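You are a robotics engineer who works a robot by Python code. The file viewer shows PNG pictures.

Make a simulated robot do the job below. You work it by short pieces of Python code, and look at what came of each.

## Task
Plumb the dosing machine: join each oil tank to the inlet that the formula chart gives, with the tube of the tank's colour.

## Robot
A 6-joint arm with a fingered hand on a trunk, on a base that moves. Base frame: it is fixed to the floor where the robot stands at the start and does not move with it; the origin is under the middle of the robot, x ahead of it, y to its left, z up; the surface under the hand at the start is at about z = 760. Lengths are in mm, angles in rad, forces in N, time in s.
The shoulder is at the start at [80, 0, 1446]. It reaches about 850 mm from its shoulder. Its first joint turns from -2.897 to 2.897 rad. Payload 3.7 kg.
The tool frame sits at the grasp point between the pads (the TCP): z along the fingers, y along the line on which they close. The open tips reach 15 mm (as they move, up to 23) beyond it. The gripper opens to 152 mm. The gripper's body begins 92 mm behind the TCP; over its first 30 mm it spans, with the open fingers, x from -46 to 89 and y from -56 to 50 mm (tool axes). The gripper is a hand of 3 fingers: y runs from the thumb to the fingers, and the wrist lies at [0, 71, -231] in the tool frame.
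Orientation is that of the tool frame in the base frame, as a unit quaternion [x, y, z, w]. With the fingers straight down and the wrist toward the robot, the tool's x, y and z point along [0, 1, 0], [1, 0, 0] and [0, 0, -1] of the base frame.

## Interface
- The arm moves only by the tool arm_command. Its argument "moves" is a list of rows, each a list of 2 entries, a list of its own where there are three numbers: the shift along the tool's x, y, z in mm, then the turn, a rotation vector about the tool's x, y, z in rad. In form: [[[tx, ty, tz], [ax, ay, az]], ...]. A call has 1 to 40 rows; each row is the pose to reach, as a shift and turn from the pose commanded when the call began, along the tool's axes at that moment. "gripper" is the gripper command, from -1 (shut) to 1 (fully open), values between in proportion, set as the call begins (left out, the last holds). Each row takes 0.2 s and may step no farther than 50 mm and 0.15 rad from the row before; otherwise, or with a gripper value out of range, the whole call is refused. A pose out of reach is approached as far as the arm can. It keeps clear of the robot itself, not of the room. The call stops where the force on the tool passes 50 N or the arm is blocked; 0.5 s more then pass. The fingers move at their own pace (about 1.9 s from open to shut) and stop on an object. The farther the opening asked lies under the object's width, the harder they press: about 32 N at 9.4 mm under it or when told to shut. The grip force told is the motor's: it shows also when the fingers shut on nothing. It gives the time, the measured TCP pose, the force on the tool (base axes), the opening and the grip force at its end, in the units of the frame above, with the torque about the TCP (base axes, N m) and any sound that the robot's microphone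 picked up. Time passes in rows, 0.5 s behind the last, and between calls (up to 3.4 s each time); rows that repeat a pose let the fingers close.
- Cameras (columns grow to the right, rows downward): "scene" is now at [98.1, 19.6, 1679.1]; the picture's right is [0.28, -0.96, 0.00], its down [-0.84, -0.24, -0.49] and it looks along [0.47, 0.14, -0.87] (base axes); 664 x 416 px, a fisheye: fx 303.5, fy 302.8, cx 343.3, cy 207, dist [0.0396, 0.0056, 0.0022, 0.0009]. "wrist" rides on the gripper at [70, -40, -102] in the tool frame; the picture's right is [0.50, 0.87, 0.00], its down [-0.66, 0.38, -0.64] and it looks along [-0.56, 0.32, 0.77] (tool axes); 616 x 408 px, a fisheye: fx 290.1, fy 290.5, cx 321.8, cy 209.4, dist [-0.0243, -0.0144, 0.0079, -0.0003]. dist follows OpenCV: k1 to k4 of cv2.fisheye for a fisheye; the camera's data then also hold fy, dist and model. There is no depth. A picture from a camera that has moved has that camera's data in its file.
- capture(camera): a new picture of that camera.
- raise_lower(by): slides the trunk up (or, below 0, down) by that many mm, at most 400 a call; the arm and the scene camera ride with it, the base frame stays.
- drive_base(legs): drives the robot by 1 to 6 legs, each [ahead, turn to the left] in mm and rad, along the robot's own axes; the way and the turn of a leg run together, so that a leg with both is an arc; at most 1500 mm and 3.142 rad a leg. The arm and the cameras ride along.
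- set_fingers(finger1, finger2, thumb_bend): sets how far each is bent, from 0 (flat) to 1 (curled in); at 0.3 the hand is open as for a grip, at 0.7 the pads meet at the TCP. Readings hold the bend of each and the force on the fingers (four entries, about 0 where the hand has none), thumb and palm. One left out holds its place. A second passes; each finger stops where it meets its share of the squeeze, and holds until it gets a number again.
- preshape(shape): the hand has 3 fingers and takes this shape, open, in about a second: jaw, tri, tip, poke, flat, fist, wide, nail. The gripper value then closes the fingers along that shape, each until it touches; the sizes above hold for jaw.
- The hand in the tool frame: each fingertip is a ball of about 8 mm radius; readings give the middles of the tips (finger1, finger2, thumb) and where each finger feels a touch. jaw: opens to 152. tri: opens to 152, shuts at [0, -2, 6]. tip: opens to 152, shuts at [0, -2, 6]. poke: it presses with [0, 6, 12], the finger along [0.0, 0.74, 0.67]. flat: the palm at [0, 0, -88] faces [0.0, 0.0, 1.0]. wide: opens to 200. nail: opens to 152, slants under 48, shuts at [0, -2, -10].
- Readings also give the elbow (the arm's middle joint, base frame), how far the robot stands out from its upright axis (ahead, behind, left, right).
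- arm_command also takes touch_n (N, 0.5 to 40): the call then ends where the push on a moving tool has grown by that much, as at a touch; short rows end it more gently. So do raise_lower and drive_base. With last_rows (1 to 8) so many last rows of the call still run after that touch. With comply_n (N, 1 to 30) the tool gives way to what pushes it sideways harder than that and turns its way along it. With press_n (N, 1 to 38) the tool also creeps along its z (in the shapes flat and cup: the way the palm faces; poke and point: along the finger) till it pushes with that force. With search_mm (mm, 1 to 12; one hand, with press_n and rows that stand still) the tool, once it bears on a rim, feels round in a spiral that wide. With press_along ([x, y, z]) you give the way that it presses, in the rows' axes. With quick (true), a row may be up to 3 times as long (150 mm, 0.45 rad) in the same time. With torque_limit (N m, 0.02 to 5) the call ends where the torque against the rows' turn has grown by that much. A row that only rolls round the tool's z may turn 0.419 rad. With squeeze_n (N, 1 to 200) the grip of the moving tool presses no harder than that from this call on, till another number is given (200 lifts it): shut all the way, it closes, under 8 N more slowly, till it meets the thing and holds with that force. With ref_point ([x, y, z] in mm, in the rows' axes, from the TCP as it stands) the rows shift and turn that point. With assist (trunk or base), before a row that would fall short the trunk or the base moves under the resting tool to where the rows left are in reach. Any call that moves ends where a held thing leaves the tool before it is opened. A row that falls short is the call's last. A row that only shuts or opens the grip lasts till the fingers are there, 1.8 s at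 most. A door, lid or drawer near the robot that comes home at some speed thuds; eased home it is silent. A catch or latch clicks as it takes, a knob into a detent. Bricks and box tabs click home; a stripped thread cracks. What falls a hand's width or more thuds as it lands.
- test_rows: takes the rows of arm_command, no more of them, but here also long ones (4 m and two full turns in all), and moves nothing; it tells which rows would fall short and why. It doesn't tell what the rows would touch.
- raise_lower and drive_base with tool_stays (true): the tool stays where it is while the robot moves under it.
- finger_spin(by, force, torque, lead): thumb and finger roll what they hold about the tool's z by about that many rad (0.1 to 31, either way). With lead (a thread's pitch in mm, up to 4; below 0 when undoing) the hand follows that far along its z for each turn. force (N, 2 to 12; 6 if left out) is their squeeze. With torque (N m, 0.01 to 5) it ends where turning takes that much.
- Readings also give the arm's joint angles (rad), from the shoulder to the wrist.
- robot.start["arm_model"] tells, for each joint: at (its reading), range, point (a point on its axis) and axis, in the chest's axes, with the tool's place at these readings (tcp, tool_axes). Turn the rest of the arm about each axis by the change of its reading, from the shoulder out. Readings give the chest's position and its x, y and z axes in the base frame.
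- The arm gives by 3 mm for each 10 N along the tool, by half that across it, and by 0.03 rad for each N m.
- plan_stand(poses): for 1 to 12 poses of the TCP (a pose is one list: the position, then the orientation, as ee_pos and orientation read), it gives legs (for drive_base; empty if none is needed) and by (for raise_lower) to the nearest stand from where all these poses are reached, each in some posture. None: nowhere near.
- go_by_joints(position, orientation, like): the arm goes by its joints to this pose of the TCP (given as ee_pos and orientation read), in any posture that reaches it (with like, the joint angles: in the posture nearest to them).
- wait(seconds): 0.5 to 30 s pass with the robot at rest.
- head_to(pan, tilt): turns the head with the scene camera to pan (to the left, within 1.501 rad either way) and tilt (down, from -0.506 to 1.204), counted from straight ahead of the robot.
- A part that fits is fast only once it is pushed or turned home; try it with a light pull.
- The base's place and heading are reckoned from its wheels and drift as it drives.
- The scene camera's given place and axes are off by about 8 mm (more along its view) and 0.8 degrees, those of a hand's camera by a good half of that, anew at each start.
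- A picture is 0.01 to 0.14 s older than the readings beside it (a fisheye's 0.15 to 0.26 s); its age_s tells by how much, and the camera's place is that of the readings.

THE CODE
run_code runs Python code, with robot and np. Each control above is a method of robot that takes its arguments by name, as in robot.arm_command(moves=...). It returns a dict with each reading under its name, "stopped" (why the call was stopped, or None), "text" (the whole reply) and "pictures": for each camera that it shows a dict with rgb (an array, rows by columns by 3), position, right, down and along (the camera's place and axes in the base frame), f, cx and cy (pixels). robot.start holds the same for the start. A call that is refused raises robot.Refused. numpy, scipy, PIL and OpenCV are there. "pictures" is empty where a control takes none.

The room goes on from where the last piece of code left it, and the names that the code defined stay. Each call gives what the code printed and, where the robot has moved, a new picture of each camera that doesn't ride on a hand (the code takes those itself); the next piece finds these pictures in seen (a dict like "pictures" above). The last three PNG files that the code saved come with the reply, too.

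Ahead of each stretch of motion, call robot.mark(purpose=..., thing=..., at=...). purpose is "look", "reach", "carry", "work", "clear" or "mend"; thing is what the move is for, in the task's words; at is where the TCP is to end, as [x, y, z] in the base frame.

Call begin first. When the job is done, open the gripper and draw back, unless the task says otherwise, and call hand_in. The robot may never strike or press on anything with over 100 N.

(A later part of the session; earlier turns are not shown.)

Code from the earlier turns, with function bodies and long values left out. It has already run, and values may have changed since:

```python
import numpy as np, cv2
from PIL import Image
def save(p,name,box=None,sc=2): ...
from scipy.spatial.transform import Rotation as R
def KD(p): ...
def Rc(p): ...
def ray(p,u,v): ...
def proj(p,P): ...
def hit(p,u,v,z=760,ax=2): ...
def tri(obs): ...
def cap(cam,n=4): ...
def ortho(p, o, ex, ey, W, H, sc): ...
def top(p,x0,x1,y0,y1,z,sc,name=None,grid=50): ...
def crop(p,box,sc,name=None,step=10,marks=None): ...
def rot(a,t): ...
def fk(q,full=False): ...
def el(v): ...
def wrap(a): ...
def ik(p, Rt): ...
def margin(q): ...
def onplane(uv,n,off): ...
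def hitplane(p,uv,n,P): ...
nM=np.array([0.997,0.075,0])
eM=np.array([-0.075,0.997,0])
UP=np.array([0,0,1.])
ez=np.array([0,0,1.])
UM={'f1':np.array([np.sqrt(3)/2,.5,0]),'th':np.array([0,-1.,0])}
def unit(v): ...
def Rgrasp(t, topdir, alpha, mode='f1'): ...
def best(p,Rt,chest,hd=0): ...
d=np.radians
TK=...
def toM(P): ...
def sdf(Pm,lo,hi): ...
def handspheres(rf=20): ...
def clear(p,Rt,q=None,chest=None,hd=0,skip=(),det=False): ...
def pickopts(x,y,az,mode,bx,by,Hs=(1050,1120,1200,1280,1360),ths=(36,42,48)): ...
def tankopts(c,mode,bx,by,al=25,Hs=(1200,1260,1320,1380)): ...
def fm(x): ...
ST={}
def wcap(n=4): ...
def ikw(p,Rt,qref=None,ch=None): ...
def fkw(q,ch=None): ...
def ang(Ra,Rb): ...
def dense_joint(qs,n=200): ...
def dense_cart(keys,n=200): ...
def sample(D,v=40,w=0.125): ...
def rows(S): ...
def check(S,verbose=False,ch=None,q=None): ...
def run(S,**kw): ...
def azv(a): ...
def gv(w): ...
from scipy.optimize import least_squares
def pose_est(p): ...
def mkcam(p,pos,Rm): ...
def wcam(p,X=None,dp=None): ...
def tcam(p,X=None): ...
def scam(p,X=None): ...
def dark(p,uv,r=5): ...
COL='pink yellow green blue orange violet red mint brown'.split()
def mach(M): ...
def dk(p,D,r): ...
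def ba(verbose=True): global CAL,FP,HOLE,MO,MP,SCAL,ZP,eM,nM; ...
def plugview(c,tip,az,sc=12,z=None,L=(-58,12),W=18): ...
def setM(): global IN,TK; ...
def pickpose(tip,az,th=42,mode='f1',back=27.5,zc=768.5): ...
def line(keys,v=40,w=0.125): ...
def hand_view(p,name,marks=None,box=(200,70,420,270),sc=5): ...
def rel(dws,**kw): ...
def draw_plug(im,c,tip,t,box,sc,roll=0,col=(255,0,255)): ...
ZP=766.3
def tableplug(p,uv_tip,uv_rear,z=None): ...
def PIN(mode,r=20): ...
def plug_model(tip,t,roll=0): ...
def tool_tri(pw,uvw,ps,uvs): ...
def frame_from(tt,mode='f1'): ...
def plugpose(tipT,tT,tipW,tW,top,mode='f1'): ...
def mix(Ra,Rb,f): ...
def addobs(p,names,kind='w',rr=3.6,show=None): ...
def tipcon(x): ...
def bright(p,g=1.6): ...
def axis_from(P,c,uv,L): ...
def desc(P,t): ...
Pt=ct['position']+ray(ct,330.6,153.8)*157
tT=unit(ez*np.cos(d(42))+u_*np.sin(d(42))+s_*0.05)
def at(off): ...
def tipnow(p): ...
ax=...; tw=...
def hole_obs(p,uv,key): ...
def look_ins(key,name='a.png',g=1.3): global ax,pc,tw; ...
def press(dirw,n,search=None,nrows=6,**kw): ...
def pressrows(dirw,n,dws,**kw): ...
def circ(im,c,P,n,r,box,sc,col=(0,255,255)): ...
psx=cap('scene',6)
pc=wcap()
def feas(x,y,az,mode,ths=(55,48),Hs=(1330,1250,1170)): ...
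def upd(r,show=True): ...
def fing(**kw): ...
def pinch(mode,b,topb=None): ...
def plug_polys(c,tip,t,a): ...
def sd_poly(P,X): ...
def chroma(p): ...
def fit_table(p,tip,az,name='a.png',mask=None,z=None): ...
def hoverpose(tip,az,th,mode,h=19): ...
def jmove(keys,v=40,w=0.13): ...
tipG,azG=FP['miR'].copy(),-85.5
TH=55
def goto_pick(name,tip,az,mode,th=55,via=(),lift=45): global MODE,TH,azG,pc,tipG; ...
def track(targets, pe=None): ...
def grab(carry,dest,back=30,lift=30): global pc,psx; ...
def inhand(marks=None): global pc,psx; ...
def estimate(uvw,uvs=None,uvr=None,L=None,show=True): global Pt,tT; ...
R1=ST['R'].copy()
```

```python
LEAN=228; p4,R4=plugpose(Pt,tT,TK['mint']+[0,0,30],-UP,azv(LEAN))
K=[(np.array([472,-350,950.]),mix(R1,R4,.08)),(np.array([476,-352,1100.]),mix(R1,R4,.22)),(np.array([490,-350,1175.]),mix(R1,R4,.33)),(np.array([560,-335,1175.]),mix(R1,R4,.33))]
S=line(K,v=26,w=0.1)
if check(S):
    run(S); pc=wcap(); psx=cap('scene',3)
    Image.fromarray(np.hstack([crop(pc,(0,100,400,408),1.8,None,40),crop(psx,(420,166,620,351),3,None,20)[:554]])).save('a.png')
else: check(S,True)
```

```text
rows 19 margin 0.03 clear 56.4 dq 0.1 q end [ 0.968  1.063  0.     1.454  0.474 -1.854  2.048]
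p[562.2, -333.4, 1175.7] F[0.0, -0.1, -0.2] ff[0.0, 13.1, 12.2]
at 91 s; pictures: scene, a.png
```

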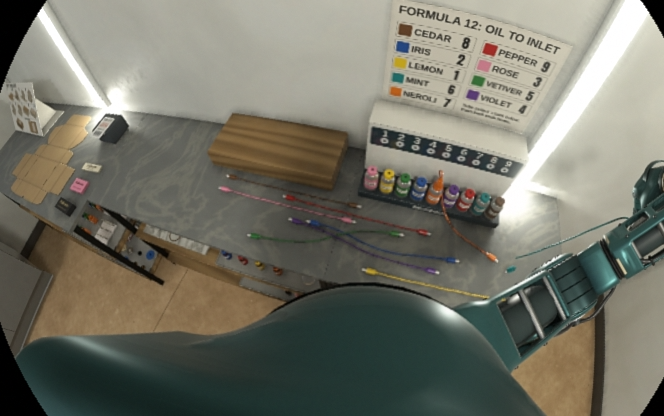

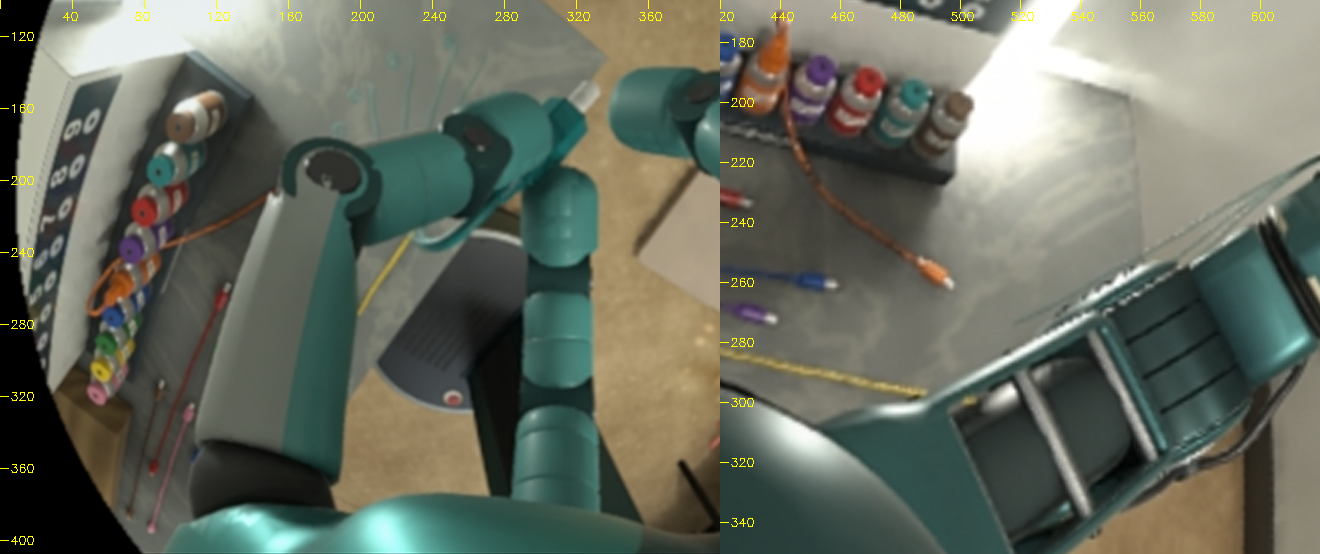

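```python
def atp(key,off,lean=None):
    H=HOLE[key]
    if key in COL: return plugpose(Pt,tT,H+nM*off[0]+eM*off[1]+ez*off[2],-UP,azv(lean or LEAN),MODE)
    return plugpose(Pt,tT,H+nM*off[0]+eM*off[1]+ez*off[2],nM,UP*np.cos(d(lean or 0))+eM*np.sin(d(lean or 0)),MODE)
R2=ST['R'].copy(); p0_=ST['p'].copy()
S1=[(p0_+np.array([.25,-.1,-1])*k,R2) for k in(6,14,22,30,38,46,54)]
Kc=[S1[-1],(np.array([605,-270,1060.]),mix(R2,R4,.35)),(np.array([650,-160,985.]),mix(R2,R4,.75)),atp('mint',(-30,10,34)),atp('mint',(-6,7,19)),atp('mint',(0,0,13))]
S=S1+sample(dense_cart(Kc),20,0.09)
def hover_view(key,g=1.3):
    global pc,psx,tw,ax
    pc=wcap(); psx=cap('scene',3); tw,ax=tipnow(pc); H=HOLE[key]; c=wcam(pc); print('tip-hole n,e,z',np.round([(tw-H)@nM,(tw-H)@eM,(tw-H)[2]],1),'axis',ax.round(2))
    box=np.array((270,105,380,215)) if MODE=='f1' else np.array((243,105,353,215))
    a=crop(bright(pc,g),box,6); circ(a,c,H,UP if key in COL else nM,4.1,box,6); draw_plug(a,tcam(pc),Pt,tT,box,6)
    u,v=proj(scam(psx),H); u,v=int(u),int(v)
    Image.fromarray(np.hstack([crop(bright(pc,g),box,6),a,crop(psx,(u-30,v-35,u+50,v+97),5,None,20)])).save('a.png')
if check(S): run(S); hover_view('mint')
```

```text
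rows 28 margin 0.16 clear 40.1 dq 0.12 q end [ 0.74   0.647  0.     1.04   0.981 -0.967  2.644]
p[717.1, -94.4, 913.5] F[0.0, -0.9, 0.1] ff[0.1, 13.5, 12.1]
tip-hole n,e,z [-2.3  0.3 10.1] axis [-0. -0. -1.]
at 100 s; pictures: scene, a.png
```

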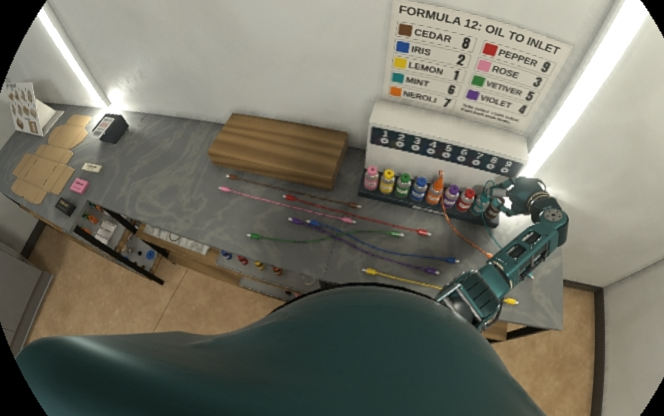

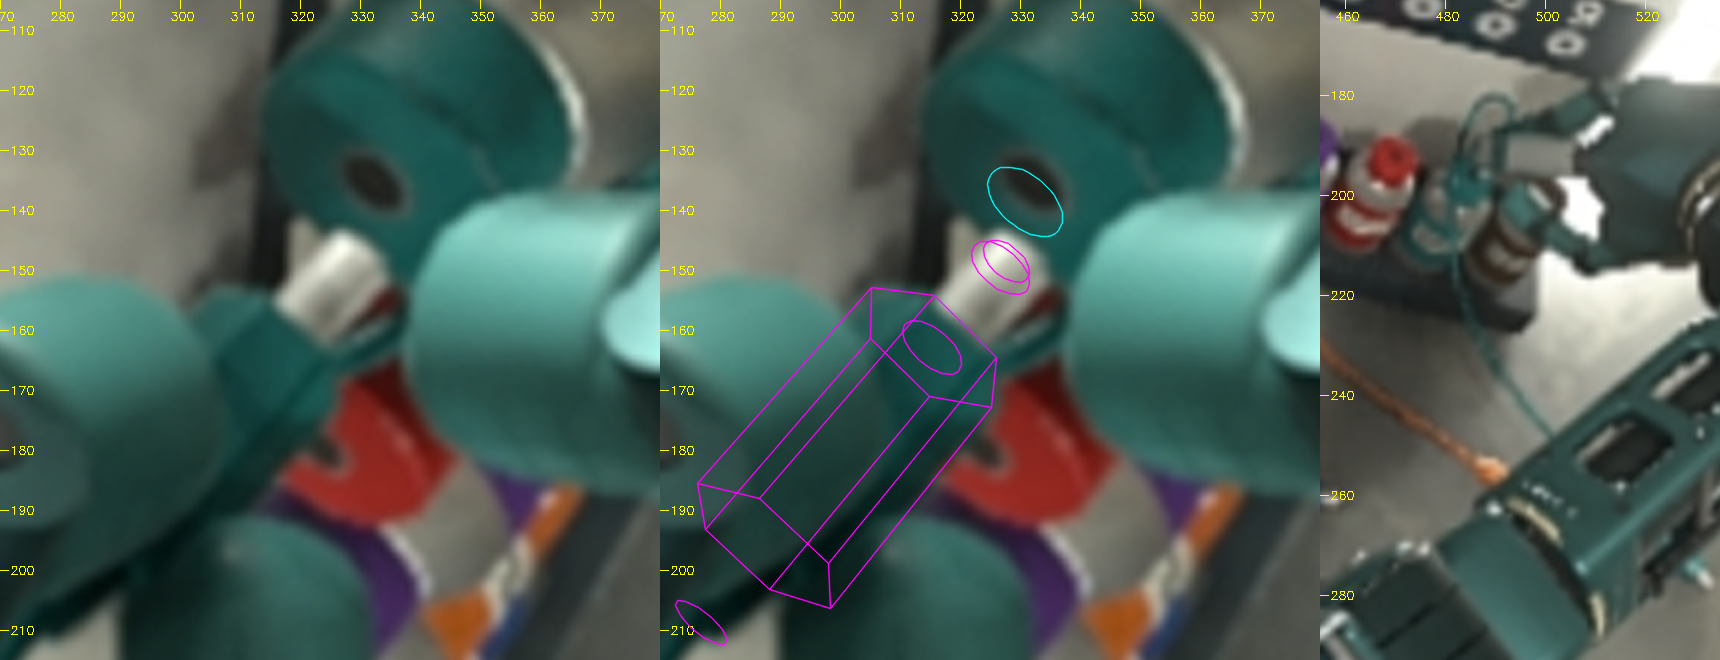

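```python
def refine(p,obs):
    def f(x): return np.r_[((proj(wcam(p,None,x),np.array([HOLE[k] for k in obs]))-np.array(list(obs.values())))/0.35).ravel(),x/([.7]*3+[.001]*3)]
    x=least_squares(f,np.zeros(6),x_scale=[1]*3+[.001]*3).x; t,Rt=pose_est(p); print('pose fix',x[:3].round(1)); return t+x[:3],R.from_rotvec(x[3:]).as_matrix()@Rt
def axis_of(key): return -UP if key in COL else nM
def retip(uv):
    global Pt,tT
    ct=tcam(pc); Q=Pt-tT*30; dd=ray(ct,*uv); o=ct['position']; s=np.cross(ez,UM[MODE])
    L=0.5*(np.linalg.norm(Pt-o)+((Pt-o)@s)/(dd@s)); P=o+dd*L; tT=unit(P-Q); Pt=P; u=UM[MODE]
    print('u,s,z',np.round([Pt@u,Pt@s,Pt[2]],1),'alpha',round(np.degrees(np.arctan2(tT@u,tT[2])),1))
def start_in(key,obs,name,force=10):
    global pc
    t,Rt=refine(pc,obs); a=axis_of(key); H=HOLE[key]; tip=t+Rt@Pt
    Rn=R.from_rotvec(np.cross(Rt@tT,a)).as_matrix()@Rt; h=(H-tip)@a; print('off',((H-tip)-a*h).round(1),'h',round(h,1))
    T=[(H-a*k-Rn@Pt,Rn) for k in((h+4.5)/2+1,4.5,4.0)]
    robot.mark(purpose='work',thing=name,at=(H+a*8.7-Rn@Pt).round().tolist())
    upd(robot.arm_command(moves=[[(Rt.T@(p-t)).round(2).tolist(),R.from_matrix(Rt.T@Rr).as_rotvec().round(5).tolist()] for p,Rr in T]))
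    r=press(a,force,4); view_in(key)
def view_in(key,gap=4.5,g=1.5):
    global pc
    pc=wcap(); c=wcam(pc); H=HOLE[key]; a=axis_of(key); tw,ax=tipnow(pc); print('tip-hole n,e,z',np.round([(tw-H)@nM,(tw-H)@eM,(tw-H)[2]],1))
    box=np.array((275,115,375,215)) if MODE=='f1' else np.array((248,115,348,215))
    im=crop(bright(pc,g),box,6); im2=draw_plug(im.copy(),c,H+a*(8.7-gap),a,box,6); Image.fromarray(np.hstack([im,im2])).save('a.png')
retip((326.3,151))
start_in('mint',{'mint':(332,135.3),'red':(324,180.5)},'push the mint plug into the MINT tank')
```

```text
u,s,z [ 8.5  1.4 34.4] alpha 39.9
pose fix [-0.1  1.3  1.3]
off [ 2.9 -0.8  0. ] h 10.3
p[720.0, -96.8, 908.1] F[0.1, 0.4, 0.2] ff[0.0, 13.6, 12.1]
p[722.8, -97.0, 903.5] F[0.6, -0.2, -0.5] ff[0.0, 0.1, 0.0] STOP in row 6: the held thing left the tool; the commanded pose is  THE TOOL  [3.1, -1.7, -1.2]
tip-hole n,e,z [ 3.7 -3.5 -1. ]
at 114 s; pictures: scene, a.png
```

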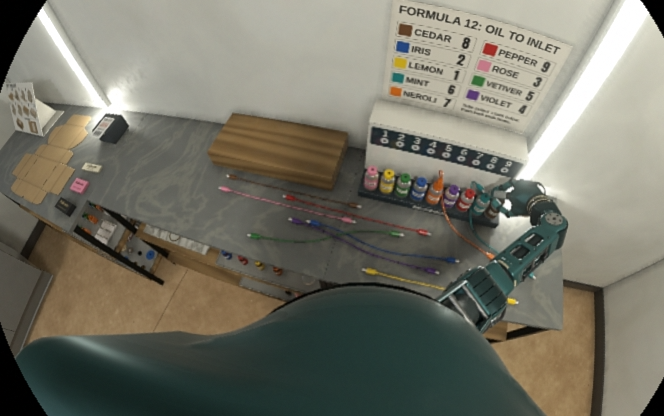

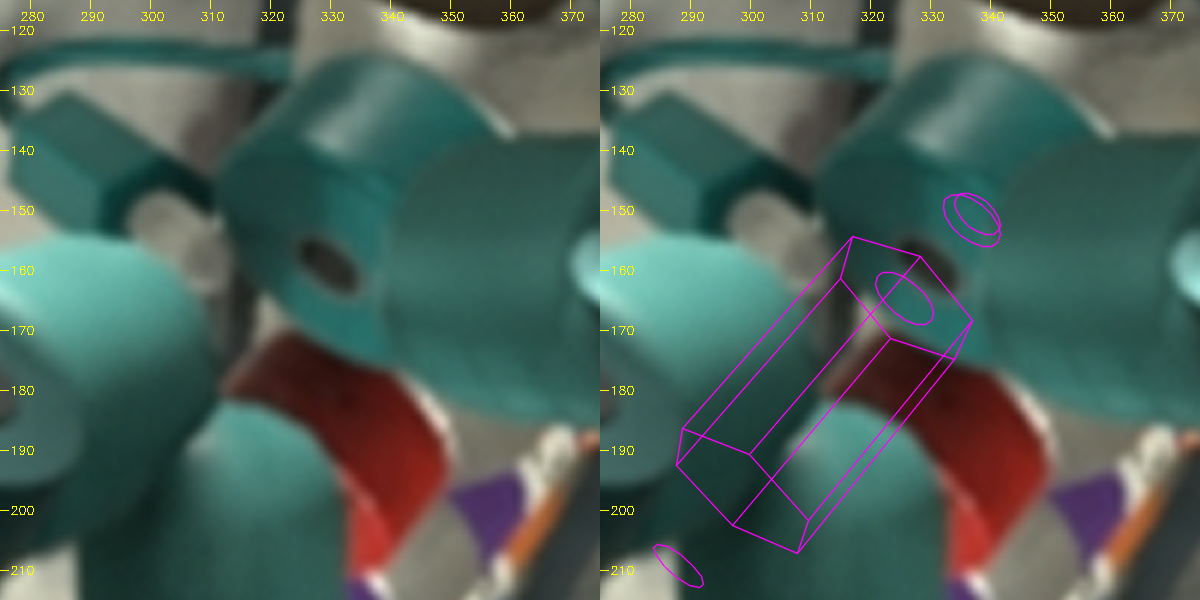

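```python
pc=wcap(); psx=cap('scene',4)
Image.fromarray(np.hstack([crop(bright(pc,1.3),(160,0,480,240),3,None,40),crop(psx,(450,160,540,280),6,None,20)])).save('a.png')
print(ST['r']['text'][-400:])
```

```text
the first touch: [3.1, -1.7, -1.2]
trunk travel left (down, up): [-691.0, 149.0]
robot x, y, heading: [84.9, 129.8, 0.069]
stands out: [655.0, 268.0, 304.0, 419.0]
chest position: [86.4, 128.8, 1328.9]
chest axes: [[0.9977, 0.0671, 0.0], [-0.0671, 0.9977, 0.0], [0.0, 0.0, 1.0]]
head pan, tilt: [0.281, 1.061]
stopped in row 6: the held thing left the tool; the commanded pose is now the measured one
at 114 s; pictures: a.png
```

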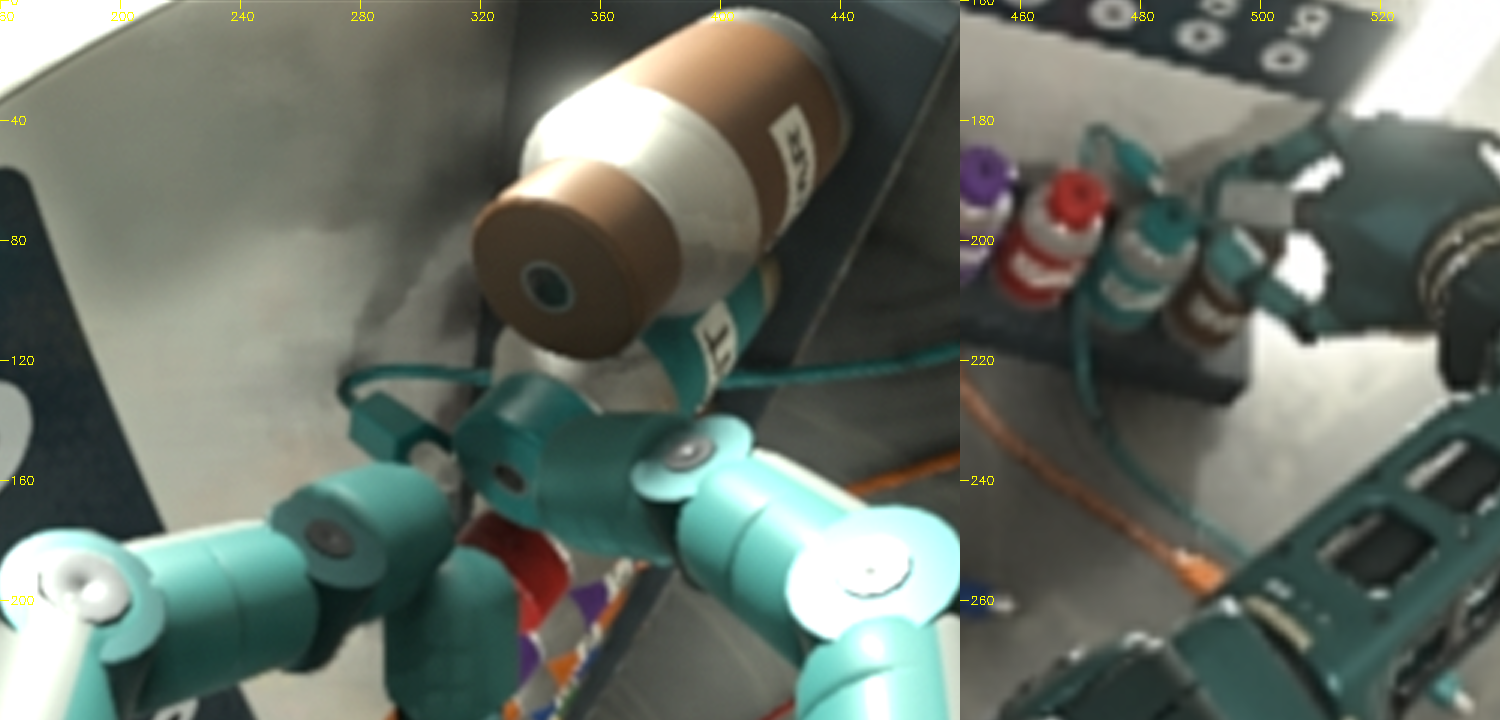

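```python
def scene_plug(uvt,uvr,p=None):
    s=scam(p or psx); A=hit(s,*uvt,ZP); B=hit(s,*uvr,ZP); az=np.degrees(np.arctan2((A-B)[1],(A-B)[0])); print('scene plug',A.round(),round(az),round(np.linalg.norm(A-B))); return A,az
print(toM(tri([(wcam(pc),308,157),(scam(psx),483,191)])[0]))
A,az=scene_plug((533.7,277.2),(497,252)); A,az2=scene_plug((533.7,277.2),(529,273.3))
ph,Rh=hoverpose(A,az+3,55,'f1'); print(ph,ikw(ph,Rh),ikw(ph-[0,0,20],Rh),clear(ph-[0,0,20],Rh))
robot.mark(purpose='mend',thing='mint tube, other plug',at=ph.round().tolist())
goto_pick('mint tube, other plug',A,az+3,'f1',via=[(ST['p']+[-25,-22,35],ST['R'])],lift=60)
```

```text
[  14.177 -135.565  873.662]
scene plug [ 581. -316.  766.] -108 143
scene plug [ 581. -316.  766.] -113 20
[ 606.652 -277.784  800.72 ] None None 13.197471060518183
Traceback (most recent call last):
  File "code59", line 8, in <module>
    goto_pick('mint tube, other plug',A,az+3,'f1',via=[(ST['p']+[-25,-22,35],ST['R'])],lift=60)
    ~~~~~~~~~^^^^^^^^^^^^^^^^^^^^^^^^^^^^^^^^^^^^^^^^^^^^^^^^^^^^^^^^^^^^^^^^^^^^^^^^^^^^^^^^^^
  File "code52", line 6, in goto_pick
    S=jmove(list(via)+[q2,qe])
  File "code51", line 55, in jmove
    if len(k)==7: qs.append(np.array(k))
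       ~~~^^^
TypeError: object of type 'NoneType' has no len()
at 114 s; pictures: none, as the robot has not moved
```

```python
def chH(H): return ST['ch']*[1,1,0]+[0,0,H]
def goto_pick(name,tip,az,mode,th=55,via=(),lift=45,H=None,purpose='reach',dry=False):
    global tipG,azG,TH,MODE,pc
    ph,Rh=hoverpose(tip,az,th,mode); H0=ST['ch'][2]
    def mg(H):
        qs=[ikw(ph+[0,0,z],Rh,None,chH(H)) for z in(0,-22)]
        return -1 if any(q is None for q in qs) else min(min(margin(q),q[3]-0.35) for q in qs)
    if H is None:
        Hs=sorted(np.arange(H0-320,H0+1,20),key=lambda h:abs(h-H0)); bm=max(mg(h) for h in Hs); H=[h for h in Hs if mg(h)>=min(0.15,bm-0.03)][0]
    D=H0-H; print('trunk drop',round(D),'margin',round(mg(H),2))
    qe=ikw(ph+[0,0,D],Rh); keys=list(via)+([ikw(ph+[0,0,max(D,lift)],Rh,qe)] if D<lift-10 else [])+[qe]
    S=jmove(keys)
    if not check(S) or dry: check(S,True); return
    TH=th; MODE=mode
    robot.mark(purpose=purpose,thing=name,at=pickpose(tip,az,th,mode,30,769.8)[0].round().tolist())
    run(S,gripper=gv(24))
    if D>0: upd(robot.raise_lower(by=-float(D)))
    pc=wcap(); tipG,azG=fit_table(pc,tip,az)
goto_pick('mint tube, other plug',A,-110,'f1',via=[(ST['p']+[-25,-22,35],ST['R'])],purpose='mend')
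```

```text
trunk drop 60 margin 0.19
rows 17 margin 0.34 clear 41.1 dq 0.12 q end [ 0.554  0.703  0.     0.735 -0.532 -0.795  2.433]
p[611.3, -280.0, 859.2] F[-0.6, 0.5, 0.6] ff[0.0, 0.0, 0.0]
p[611.7, -280.0, 799.2] F[0.0, 0.8, -0.3] ff[0.0, 0.0, 0.0]
plug [ 580.  -317.4  766.5] az -109.2 moved [-0.9 -1.3]
at 119 s; pictures: scene, a.png
```

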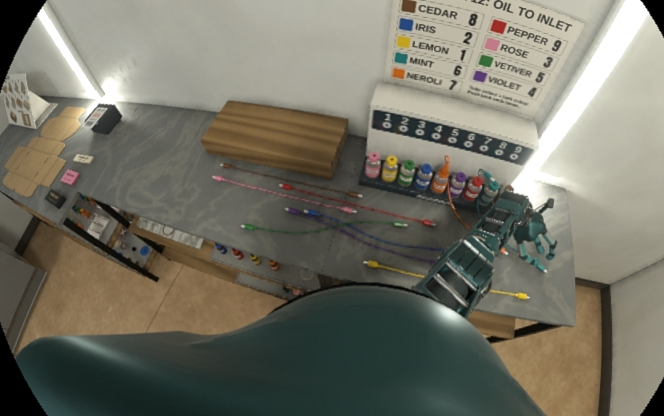

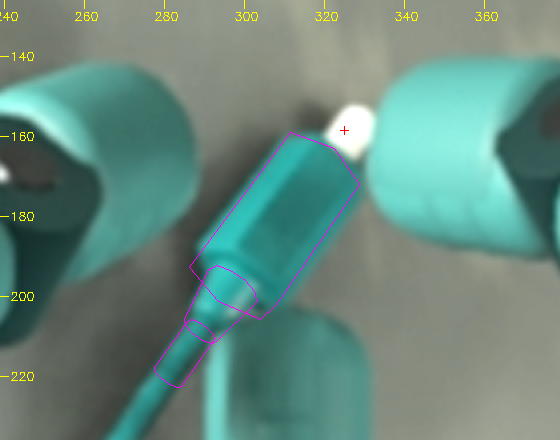

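```python
CM={'p':ST['p'].copy(),'R':ST['R'].copy()}
def cmd(S,**kw):
    mv=[[(CM['R'].T@(p-CM['p'])).round(2).tolist(),R.from_matrix(CM['R'].T@Rt).as_rotvec().round(5).tolist()] for p,Rt in S]
    dist=np.linalg.norm(S[-1][0]-CM['p'])+200*ang(S[-1][1],CM['R'])
    r=upd(robot.arm_command(moves=mv,**kw))
    K=1 if (r['stopped'] or 'press_n' in kw) else (0.35 if dist<80 else 0.65)
    CM['p']=S[-1][0]+K*(ST['p']-S[-1][0]); CM['R']=mix(S[-1][1],ST['R'],K); return r
def resetCM(): CM['p']=ST['p'].copy(); CM['R']=ST['R'].copy()
def run(S,**kw):
    r=None
    while S:
        A,S=S[:40],S[40:]; r=cmd(A,**kw)
        if r['stopped']: break
    return r
def rel(dws,**kw): return cmd([(CM['p']+np.array(x,float),CM['R']) for x in dws],**kw)
def trunk(by,**kw):
    z=ST['ch'][2]; r=upd(robot.raise_lower(by=float(by),**kw)); resetCM(); return r
def grab(carry,dest,back=30,lift=30,purpose='carry'):
    global pc,psx,pg
    tip=tipG+azv(azG)*1.2; p,Rt=pickpose(tip,azG,TH,MODE,back,769.5); t0,R0_=pose_est(pc)
    CM['p']=0.5*(CM['p']+t0)
    T=[(t0+(p+[0,0,8]-t0)*k,mix(R0_,Rt,k)) for k in(.3,.6,.85,1)]+[(p+[0,0,z],Rt) for z in(5,2.5,1,0,-1,-2,-3,-4)]
    r=cmd(T,touch_n=2); print('down err',(ST['p']-p).round(1),r.get('touch'))
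    pinch(MODE,0.78,0.62); pg=wcap(2)
    robot.mark(purpose=purpose,thing=carry,at=np.round(dest).tolist())
    rel([[0,0,lift*k] for k in(.17,.45,.8,1)]); print('tips',ST['tips'].tolist(),ST['r'].get('touch'))
    inhand()
src=goto_pick
def goto_pick(*a,**k):
    src(*a,**k)
    if np.linalg.norm(CM['p']-ST['p'])>8: resetCM()
grab('mint tube to the MINT tank',TK['mint']+[0,0,25],purpose='mend')
```

```text
p[589.8, -290.5, 781.6] F[-0.3, -1.1, 0.6] ff[0.1, 0.0, 0.8] STOP in row 11: the force on the tool changed by as much as was ask
down err [0.5 0.  0.2] [None, None, [-4.8, -21.8, 15.0]]
p[591.0, -290.0, 783.7] F[-0.1, -0.3, 5.8] ff[0.0, 24.3, 23.6]
p[588.8, -292.1, 812.3] F[-0.8, -0.6, 1.0] ff[0.0, 20.6, 21.3]
tips [[21.2, 12.0, 6.8], [-9.2, 5.5, 3.5], [0.2, -11.4, 6.6]] [None, [-9.5, 0.1, 12.3], [-5.5, -11.8, 13.6]]
at 125 s; pictures: scene, a.png
```

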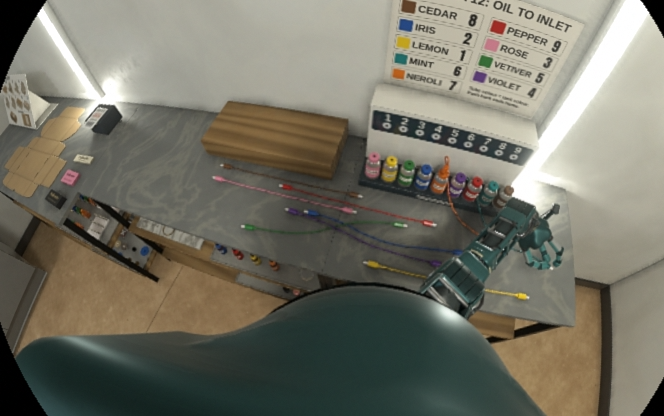

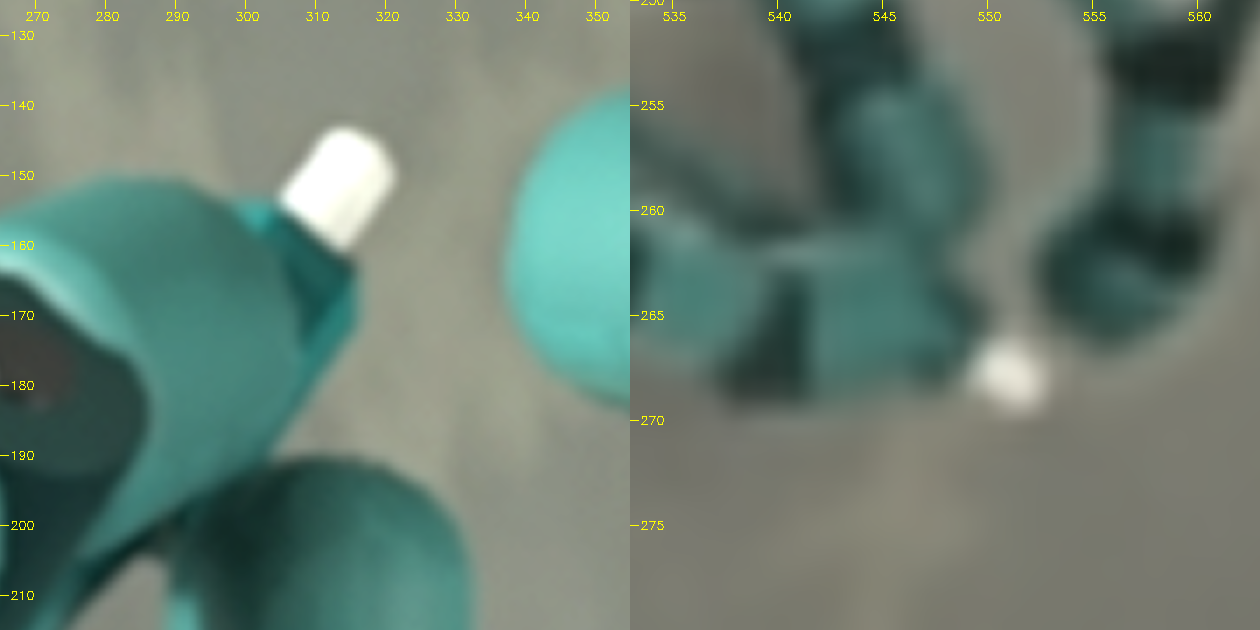

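```python
estimate((314.3,150.2),(551.5,268.3),(270,206),show=False)
a=draw_plug(crop(bright(pc,1.2),np.array((255,125,345,225)),6),tcam(pc),Pt,tT,np.array((255,125,345,225)),6)
Image.fromarray(np.hstack([crop(bright(pg,1.2),(255,125,345,225),6),a,crop(psx,(460,150,540,250),6,None,20)])).save('a.png')
```

```text
L plane 161.6 L tri 158.4 res [-0.3  0.3  0.1  0. ] a 34/39 side 1/-1 | u,s,z [ 2.6 -1.3 36.5] alpha 36.4 ahead 30.1 out 12.3
at 125 s; pictures: a.png
```

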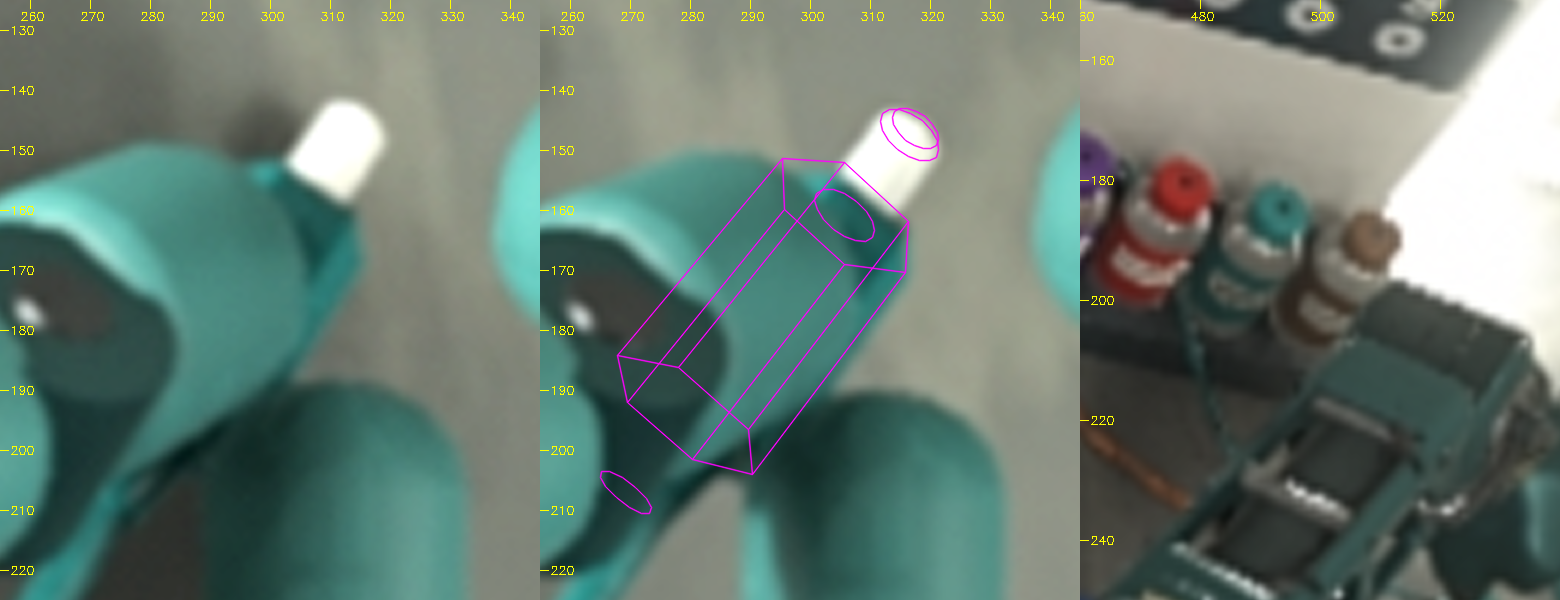

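```python
def grab(carry,dest,back=30,lift=30,purpose='carry',b1=0.71,b2=0.76):
    global pc,psx,pg
    tip=tipG+azv(azG)*1.2; p,Rt=pickpose(tip,azG,TH,MODE,back,769.5); t0,R0_=pose_est(pc)
    CM['p']=0.5*(CM['p']+t0); h=t0[2]-p[2]
    T=([(t0+(p+[0,0,8]-t0)*k,mix(R0_,Rt,k)) for k in(.3,.6,.85,1)] if h>10 else [])+[(p+[0,0,z],Rt) for z in(5,2.5,1,0,-1,-2,-3,-4) if z<h]
    r=cmd(T,touch_n=2); print('down err',(ST['p']-p).round(1),r.get('touch'))
    pinch(MODE,b1,0.62); pg=wcap(2)
    robot.mark(purpose=purpose,thing=carry,at=np.round(dest).tolist())
    rel([[0,0,lift*k] for k in(.17,.45,.8,1)]); print('tips',ST['tips'].tolist())
    pinch(MODE,b2); print('tips',ST['tips'].tolist(),ST['r'].get('touch'))
    inhand()
tw,ax=tipnow(pc); dz=(tw-ax*20)[2]-767.8; print(dz)
rel([[0,0,-dz*k] for k in(.3,.7,.92,1)]); pinch('f1',0.635,0.635)
pc=wcap(); tipG,azG=fit_table(pc,tw,azG,'b.png')
grab('mint tube to the MINT tank',TK['mint']+[0,0,25],purpose='mend')
```

```text
25.350117367373173
p[588.7, -291.1, 785.4] F[0.4, 0.4, 0.1] ff[0.1, 20.6, 21.3]
p[590.4, -292.1, 785.4] F[0.8, 0.5, -0.2] ff[0.0, 0.0, 0.0]
plug [ 582.7 -321.1  766.5] az -102.4 moved [3.  1.3]
p[590.0, -293.7, 781.9] F[-0.3, 0.3, 1.4] ff[0.0, 0.1, 1.3] STOP in row 5: the force on the tool changed by as much as was aske
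down err [ 1.1 -0.3  0.5] [None, None, [-5.4, -23.3, 16.0]]
p[589.8, -293.6, 782.2] F[-0.6, 0.0, 0.8] ff[0.1, 5.7, 6.0]
p[588.9, -293.7, 812.2] F[-1.2, 0.5, 0.2] ff[0.0, 5.8, 5.3]
tips [[21.3, 11.5, 6.9], [-8.9, 5.7, 7.7], [0.3, -12.1, 7.4]]
p[589.0, -293.8, 812.1] F[0.7, -0.1, -0.1] ff[0.1, 14.7, 14.7]
tips [[21.3, 11.5, 6.9], [-11.1, 7.2, 7.3], [-0.1, -6.7, 3.7]] [None, [-9.8, 3.3, 8.3], [-5.7, -8.2, 13.2]]
at 133 s; pictures: scene, b.png, a.png
```

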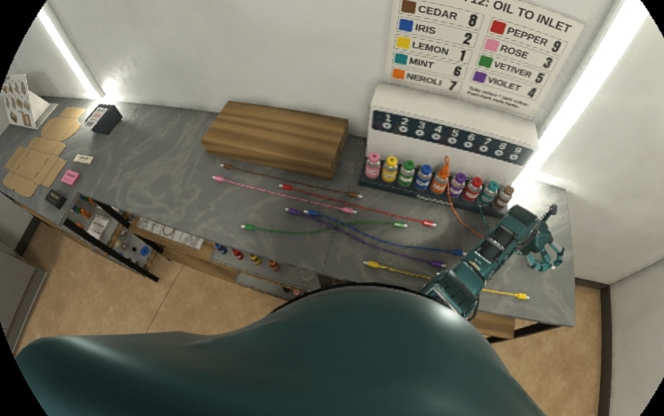

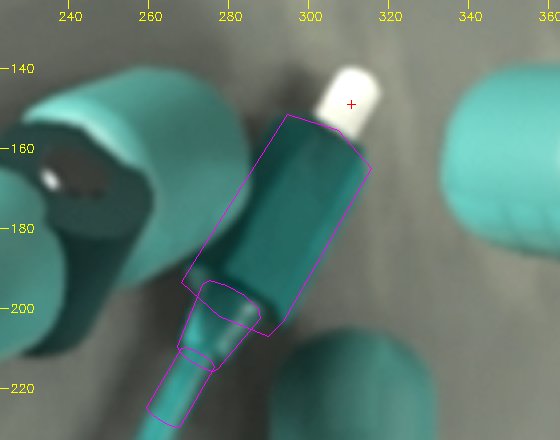

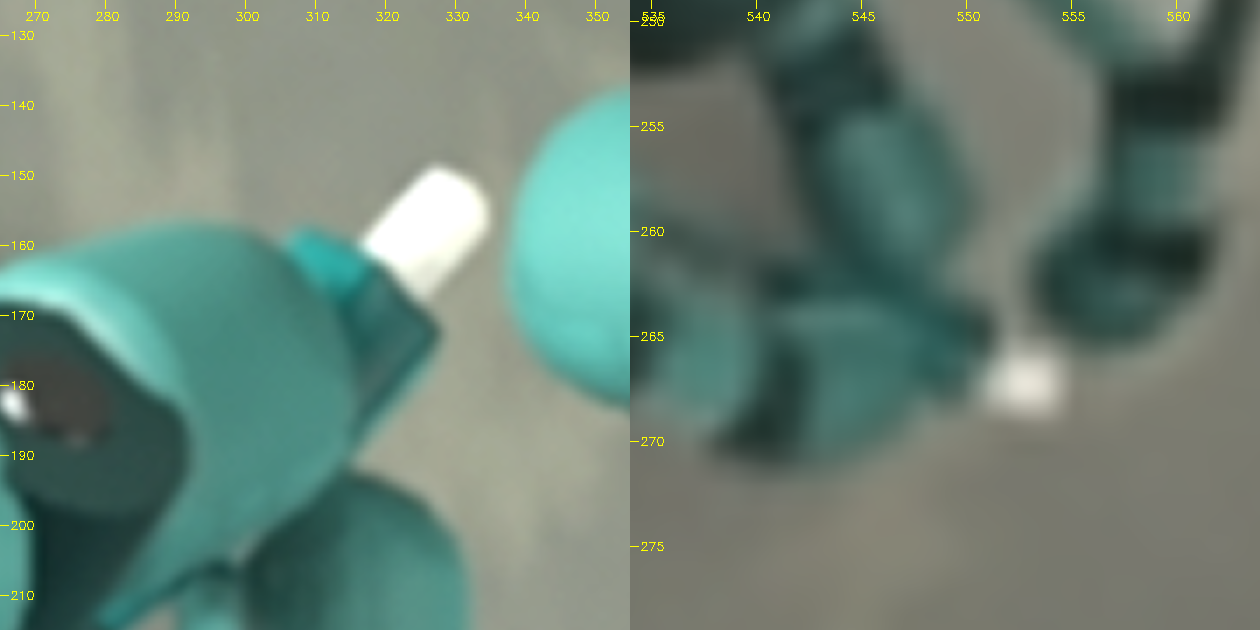

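```python
estimate((328,156.2),(553.2,267.3),(281,211),show=False)
R1=ST['R'].copy(); Ry=Rgrasp(azv(-90),UP,d(35),'f1')
S=line([(np.array([625,-260,900.]),mix(R1,Ry,.3)),(np.array([690,-150,1010.]),Ry)],v=28); ok=check(S)
ch2=chH(ST['ch'][2]+130)
for z in(1140,1220,1300): print(ikw([712,-115,z],Ry,None,ch2))
if ok:
    run(S); trunk(130)
    S=line([(np.array([708,-120,1200.]),Ry),(np.array([712,-115,1300.]),Ry)],v=12)
    if check(S): run(S)
    pc=wcap(1); psx=cap('scene',1)
    Image.fromarray(np.hstack([crop(pc,(0,100,400,408),1.8,None,40),crop(psx,(420,86,620,271),3,None,20)[:554]])).save('a.png')
```

```text
L plane 154.8 L tri 153.8 res [ 0.3 -0.3 -0.1 -0. ] a 34/43 side 5/-1 | u,s,z [ 8.8  2.7 30.5] alpha 38.5 ahead 27.9 out 5.0
rows 12 margin 0.51 clear 55.9 dq 0.08 q end [ 0.312  0.715  0.     1.528 -0.3   -1.501  1.979]
[ 0.232  0.753  0.     1.446 -0.354 -1.481  2.053]
[ 0.232  0.891  0.     1.502 -0.354 -1.663  1.986]
[ 0.232  1.061  0.     1.483 -0.363 -1.804  1.933]
p[686.9, -148.9, 1010.5] F[0.2, 0.2, 0.0] ff[0.0, 14.6, 14.6]
p[688.7, -148.5, 1139.9] F[0.0, -0.5, 0.3] ff[0.0, 14.6, 14.6]
rows 16 margin 0.2 clear 95.6 dq 0.03 q end [ 0.231  1.064  0.     1.481 -0.364 -1.805  1.933]
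p[711.5, -114.9, 1300.1] F[0.5, 0.5, -0.3] ff[0.0, 14.4, 14.5]
at 142 s; pictures: scene, a.png
```

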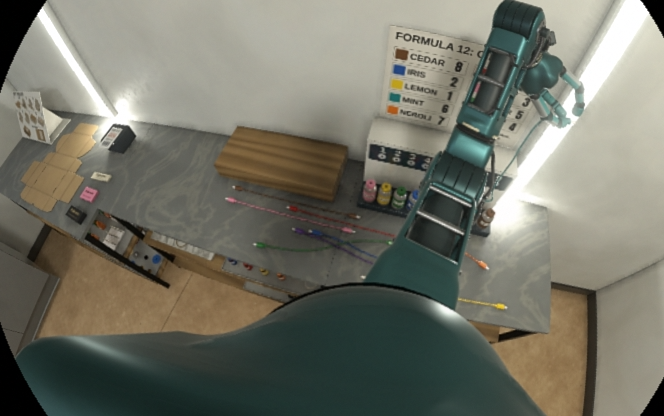

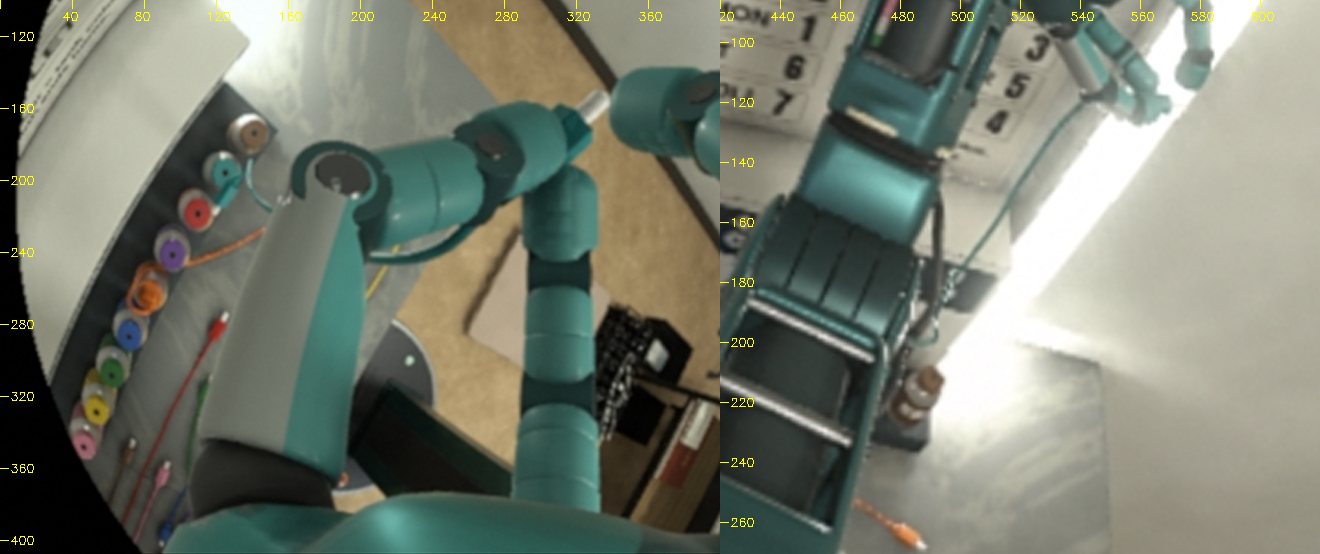

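```python
pa=wcap(1); pb=wcap(1); psx=cap('scene',1)
Image.fromarray(np.hstack([crop(bright(pa),(85,160,175,260),5,None,20),crop(bright(pb),(85,160,175,260),5,None,20),crop(psx,(460,165,520,227.5),8,None,10)])).save('a.png')
c=wcam(pb)
for z in(860,880,900,920): print(toM(hit(c,120,214,z)).round(),toM(hit(c,130,200,z+15)).round())
```

```text
[ -12. -115.  860.] [ -11. -145.  875.]
[ -10. -115.  880.] [  -9. -144.  895.]
[  -8. -115.  900.] [  -7. -144.  915.]
[  -5. -116.  920.] [  -4. -143.  935.]
at 143 s; pictures: a.png
```

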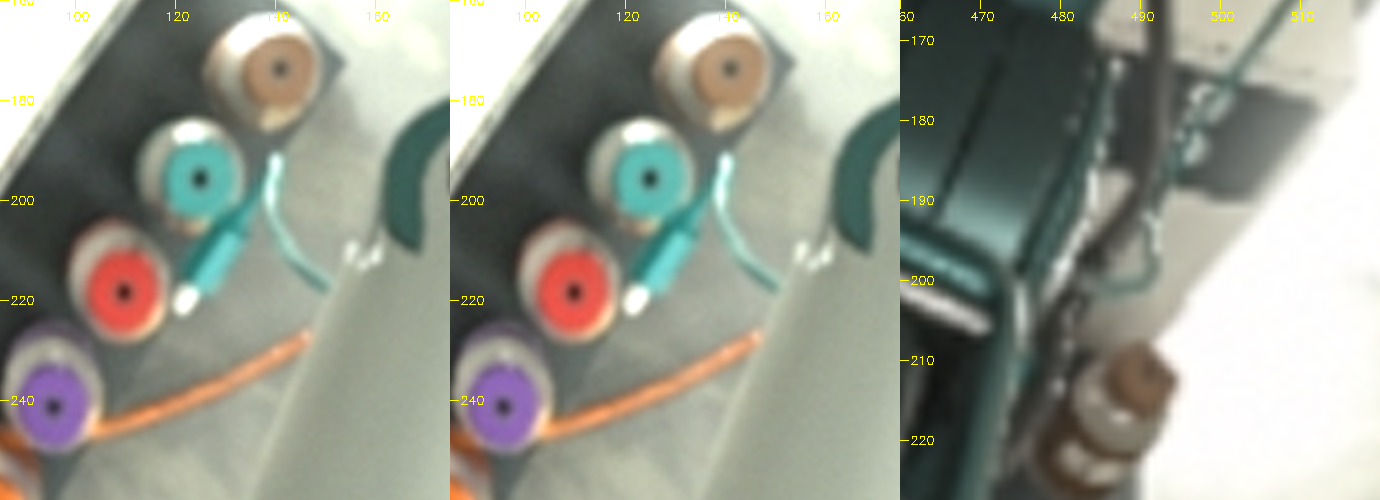

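```python
estimate((331.5,156.5),None,(280,211),L=154.3,show=False)
def Rplug(az,pitch,roll=0):
    t=azv(az)*np.cos(d(pitch))-UP*np.sin(d(pitch)); w=azv(az)*np.sin(d(pitch))+UP*np.cos(d(pitch))
    return plugpose(Pt,tT,[0,0,0],t,rot(t,d(roll))@w,MODE)[1]
def eased(keys,n):
    D=dense_cart([(ST['p'],ST['R'])]+keys,400); c=np.r_[0,np.cumsum([np.linalg.norm(D[i+1][0]-D[i][0])+100*ang(D[i][1],D[i+1][1]) for i in range(len(D)-1)])]
    u=np.arange(1,n+1)/n; s=(u-np.sin(2*np.pi*u)/(2*np.pi))*c[-1]; return [D[min(np.searchsorted(c,x),len(D)-1)] for x in s]
Ra=Rplug(-125,25)
S=eased([(np.array([650,-215,1295.]),mix(ST['R'],Ra,.5)),(np.array([605,-335,1245.]),Ra)],19)
LEAN=228; R4=atp('mint',(0,0,13))[1]
Kc=[(np.array([605,-335,1175.]),Ra),(np.array([603,-325,1135.]),Ra),(np.array([600,-235,1055.]),mix(Ra,R4,.35)),(np.array([645,-150,985.]),mix(Ra,R4,.75)),atp('mint',(-30,10,34)),atp('mint',(-6,7,19)),atp('mint',(0,0,12))]
S2=sample(dense_cart(Kc),19,0.09); ch2=chH(ST['ch'][2]-70)
if check(S) and check(S2,ch=ch2,q=ikw(*Kc[0],None,ch2)):
    run(S); trunk(-70); run(S2); hover_view('mint')
```

```text
L plane 150.8 a 40/44 side 4/2 | u,s,z [10.3  3.8 30.6] alpha 41.9 ahead 28.5 out 5.1
rows 19 margin 0.13 clear 96.7 dq 0.07 q end [ 0.815  1.242  0.     1.037  0.094 -1.627  2.365]
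rows 24 margin 0.19 clear 35.5 dq 0.12 q end [ 0.746  0.608  0.     1.054  1.063 -0.906  2.594]
p[603.1, -335.0, 1246.8] F[0.4, -0.7, 0.3] ff[0.1, 14.3, 14.5]
p[604.1, -335.3, 1177.2] F[-0.2, -0.7, -0.2] ff[0.0, 14.4, 14.5]
p[724.1, -92.8, 913.4] F[0.3, 0.4, 0.7] ff[0.0, 14.2, 14.3]
tip-hole n,e,z [ 2.9  0.1 12. ] axis [-0.  0. -1.]
at 154 s; pictures: scene, a.png
```

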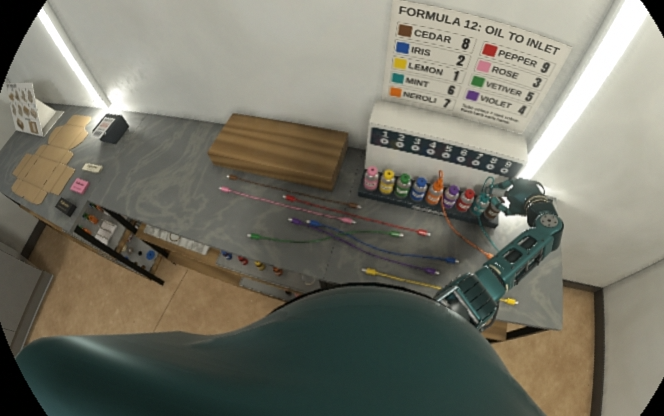

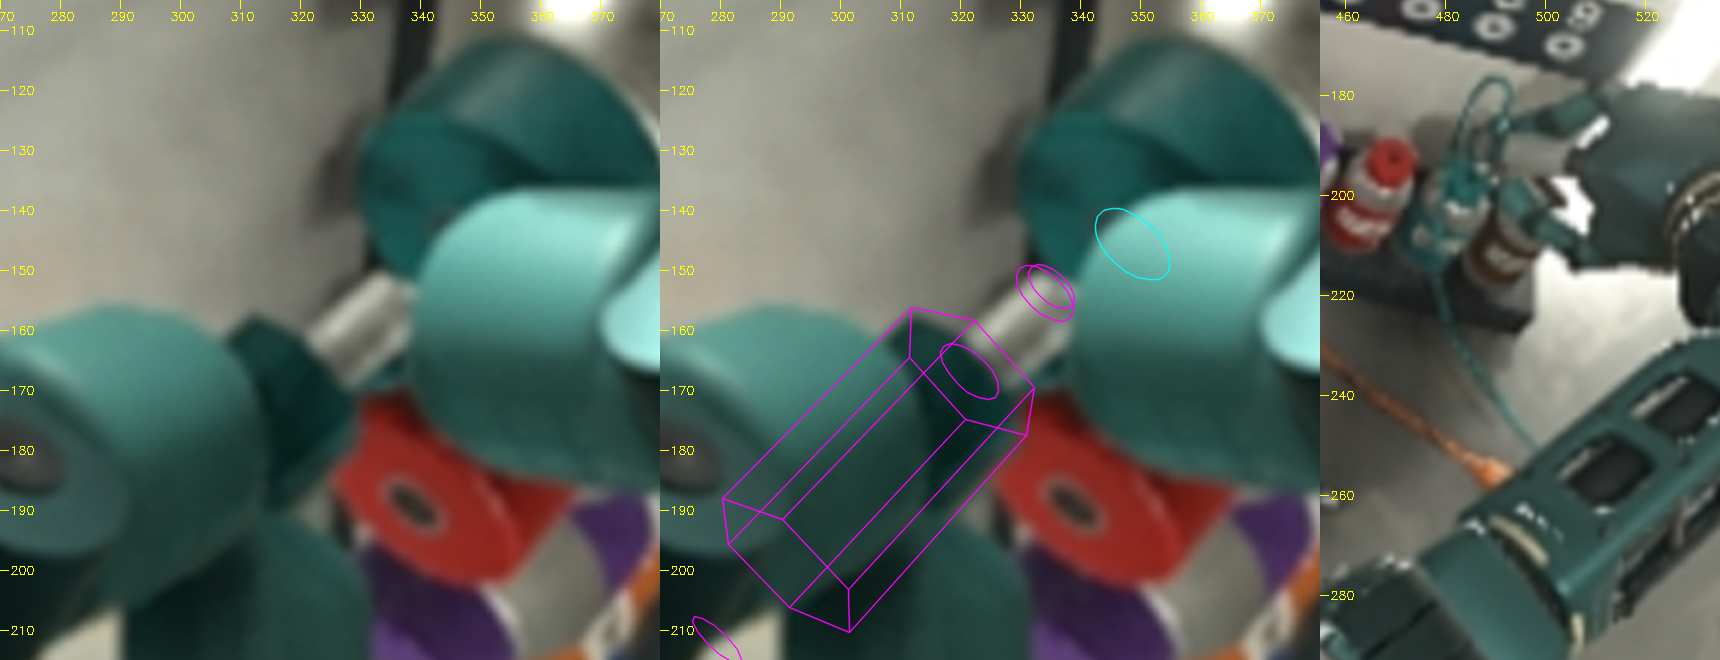

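```python
fing(finger1=0.585)
def wview(box,sc,g=1.3,marks=None): return crop(bright(pc,g),box,sc,None,10,marks)
pc=wcap(6); c=wcam(pc); obs={k:dark(pc,proj(c,HOLE[k]),r) for k,r in(('mint',6),('red',5),('brown',8))}; print(obs)
Image.fromarray(np.hstack([wview((295,130,365,200),10),wview((290,50,430,210),4.375,1.3,list(obs.values()))])).save('a.png')
```

```text
p[723.9, -92.8, 913.2] F[-0.5, 0.1, 0.3] ff[0.0, 14.2, 14.4]
{'mint': (np.float64(347.00004148689015), np.float64(145.6062479256555)), 'red': (np.float64(338.59082722243664), np.float64(189.36137913289593)), 'brown': (np.float64(361.9660466489519), np.float64(78.44227930321819))}
at 155 s; pictures: scene, a.png
```

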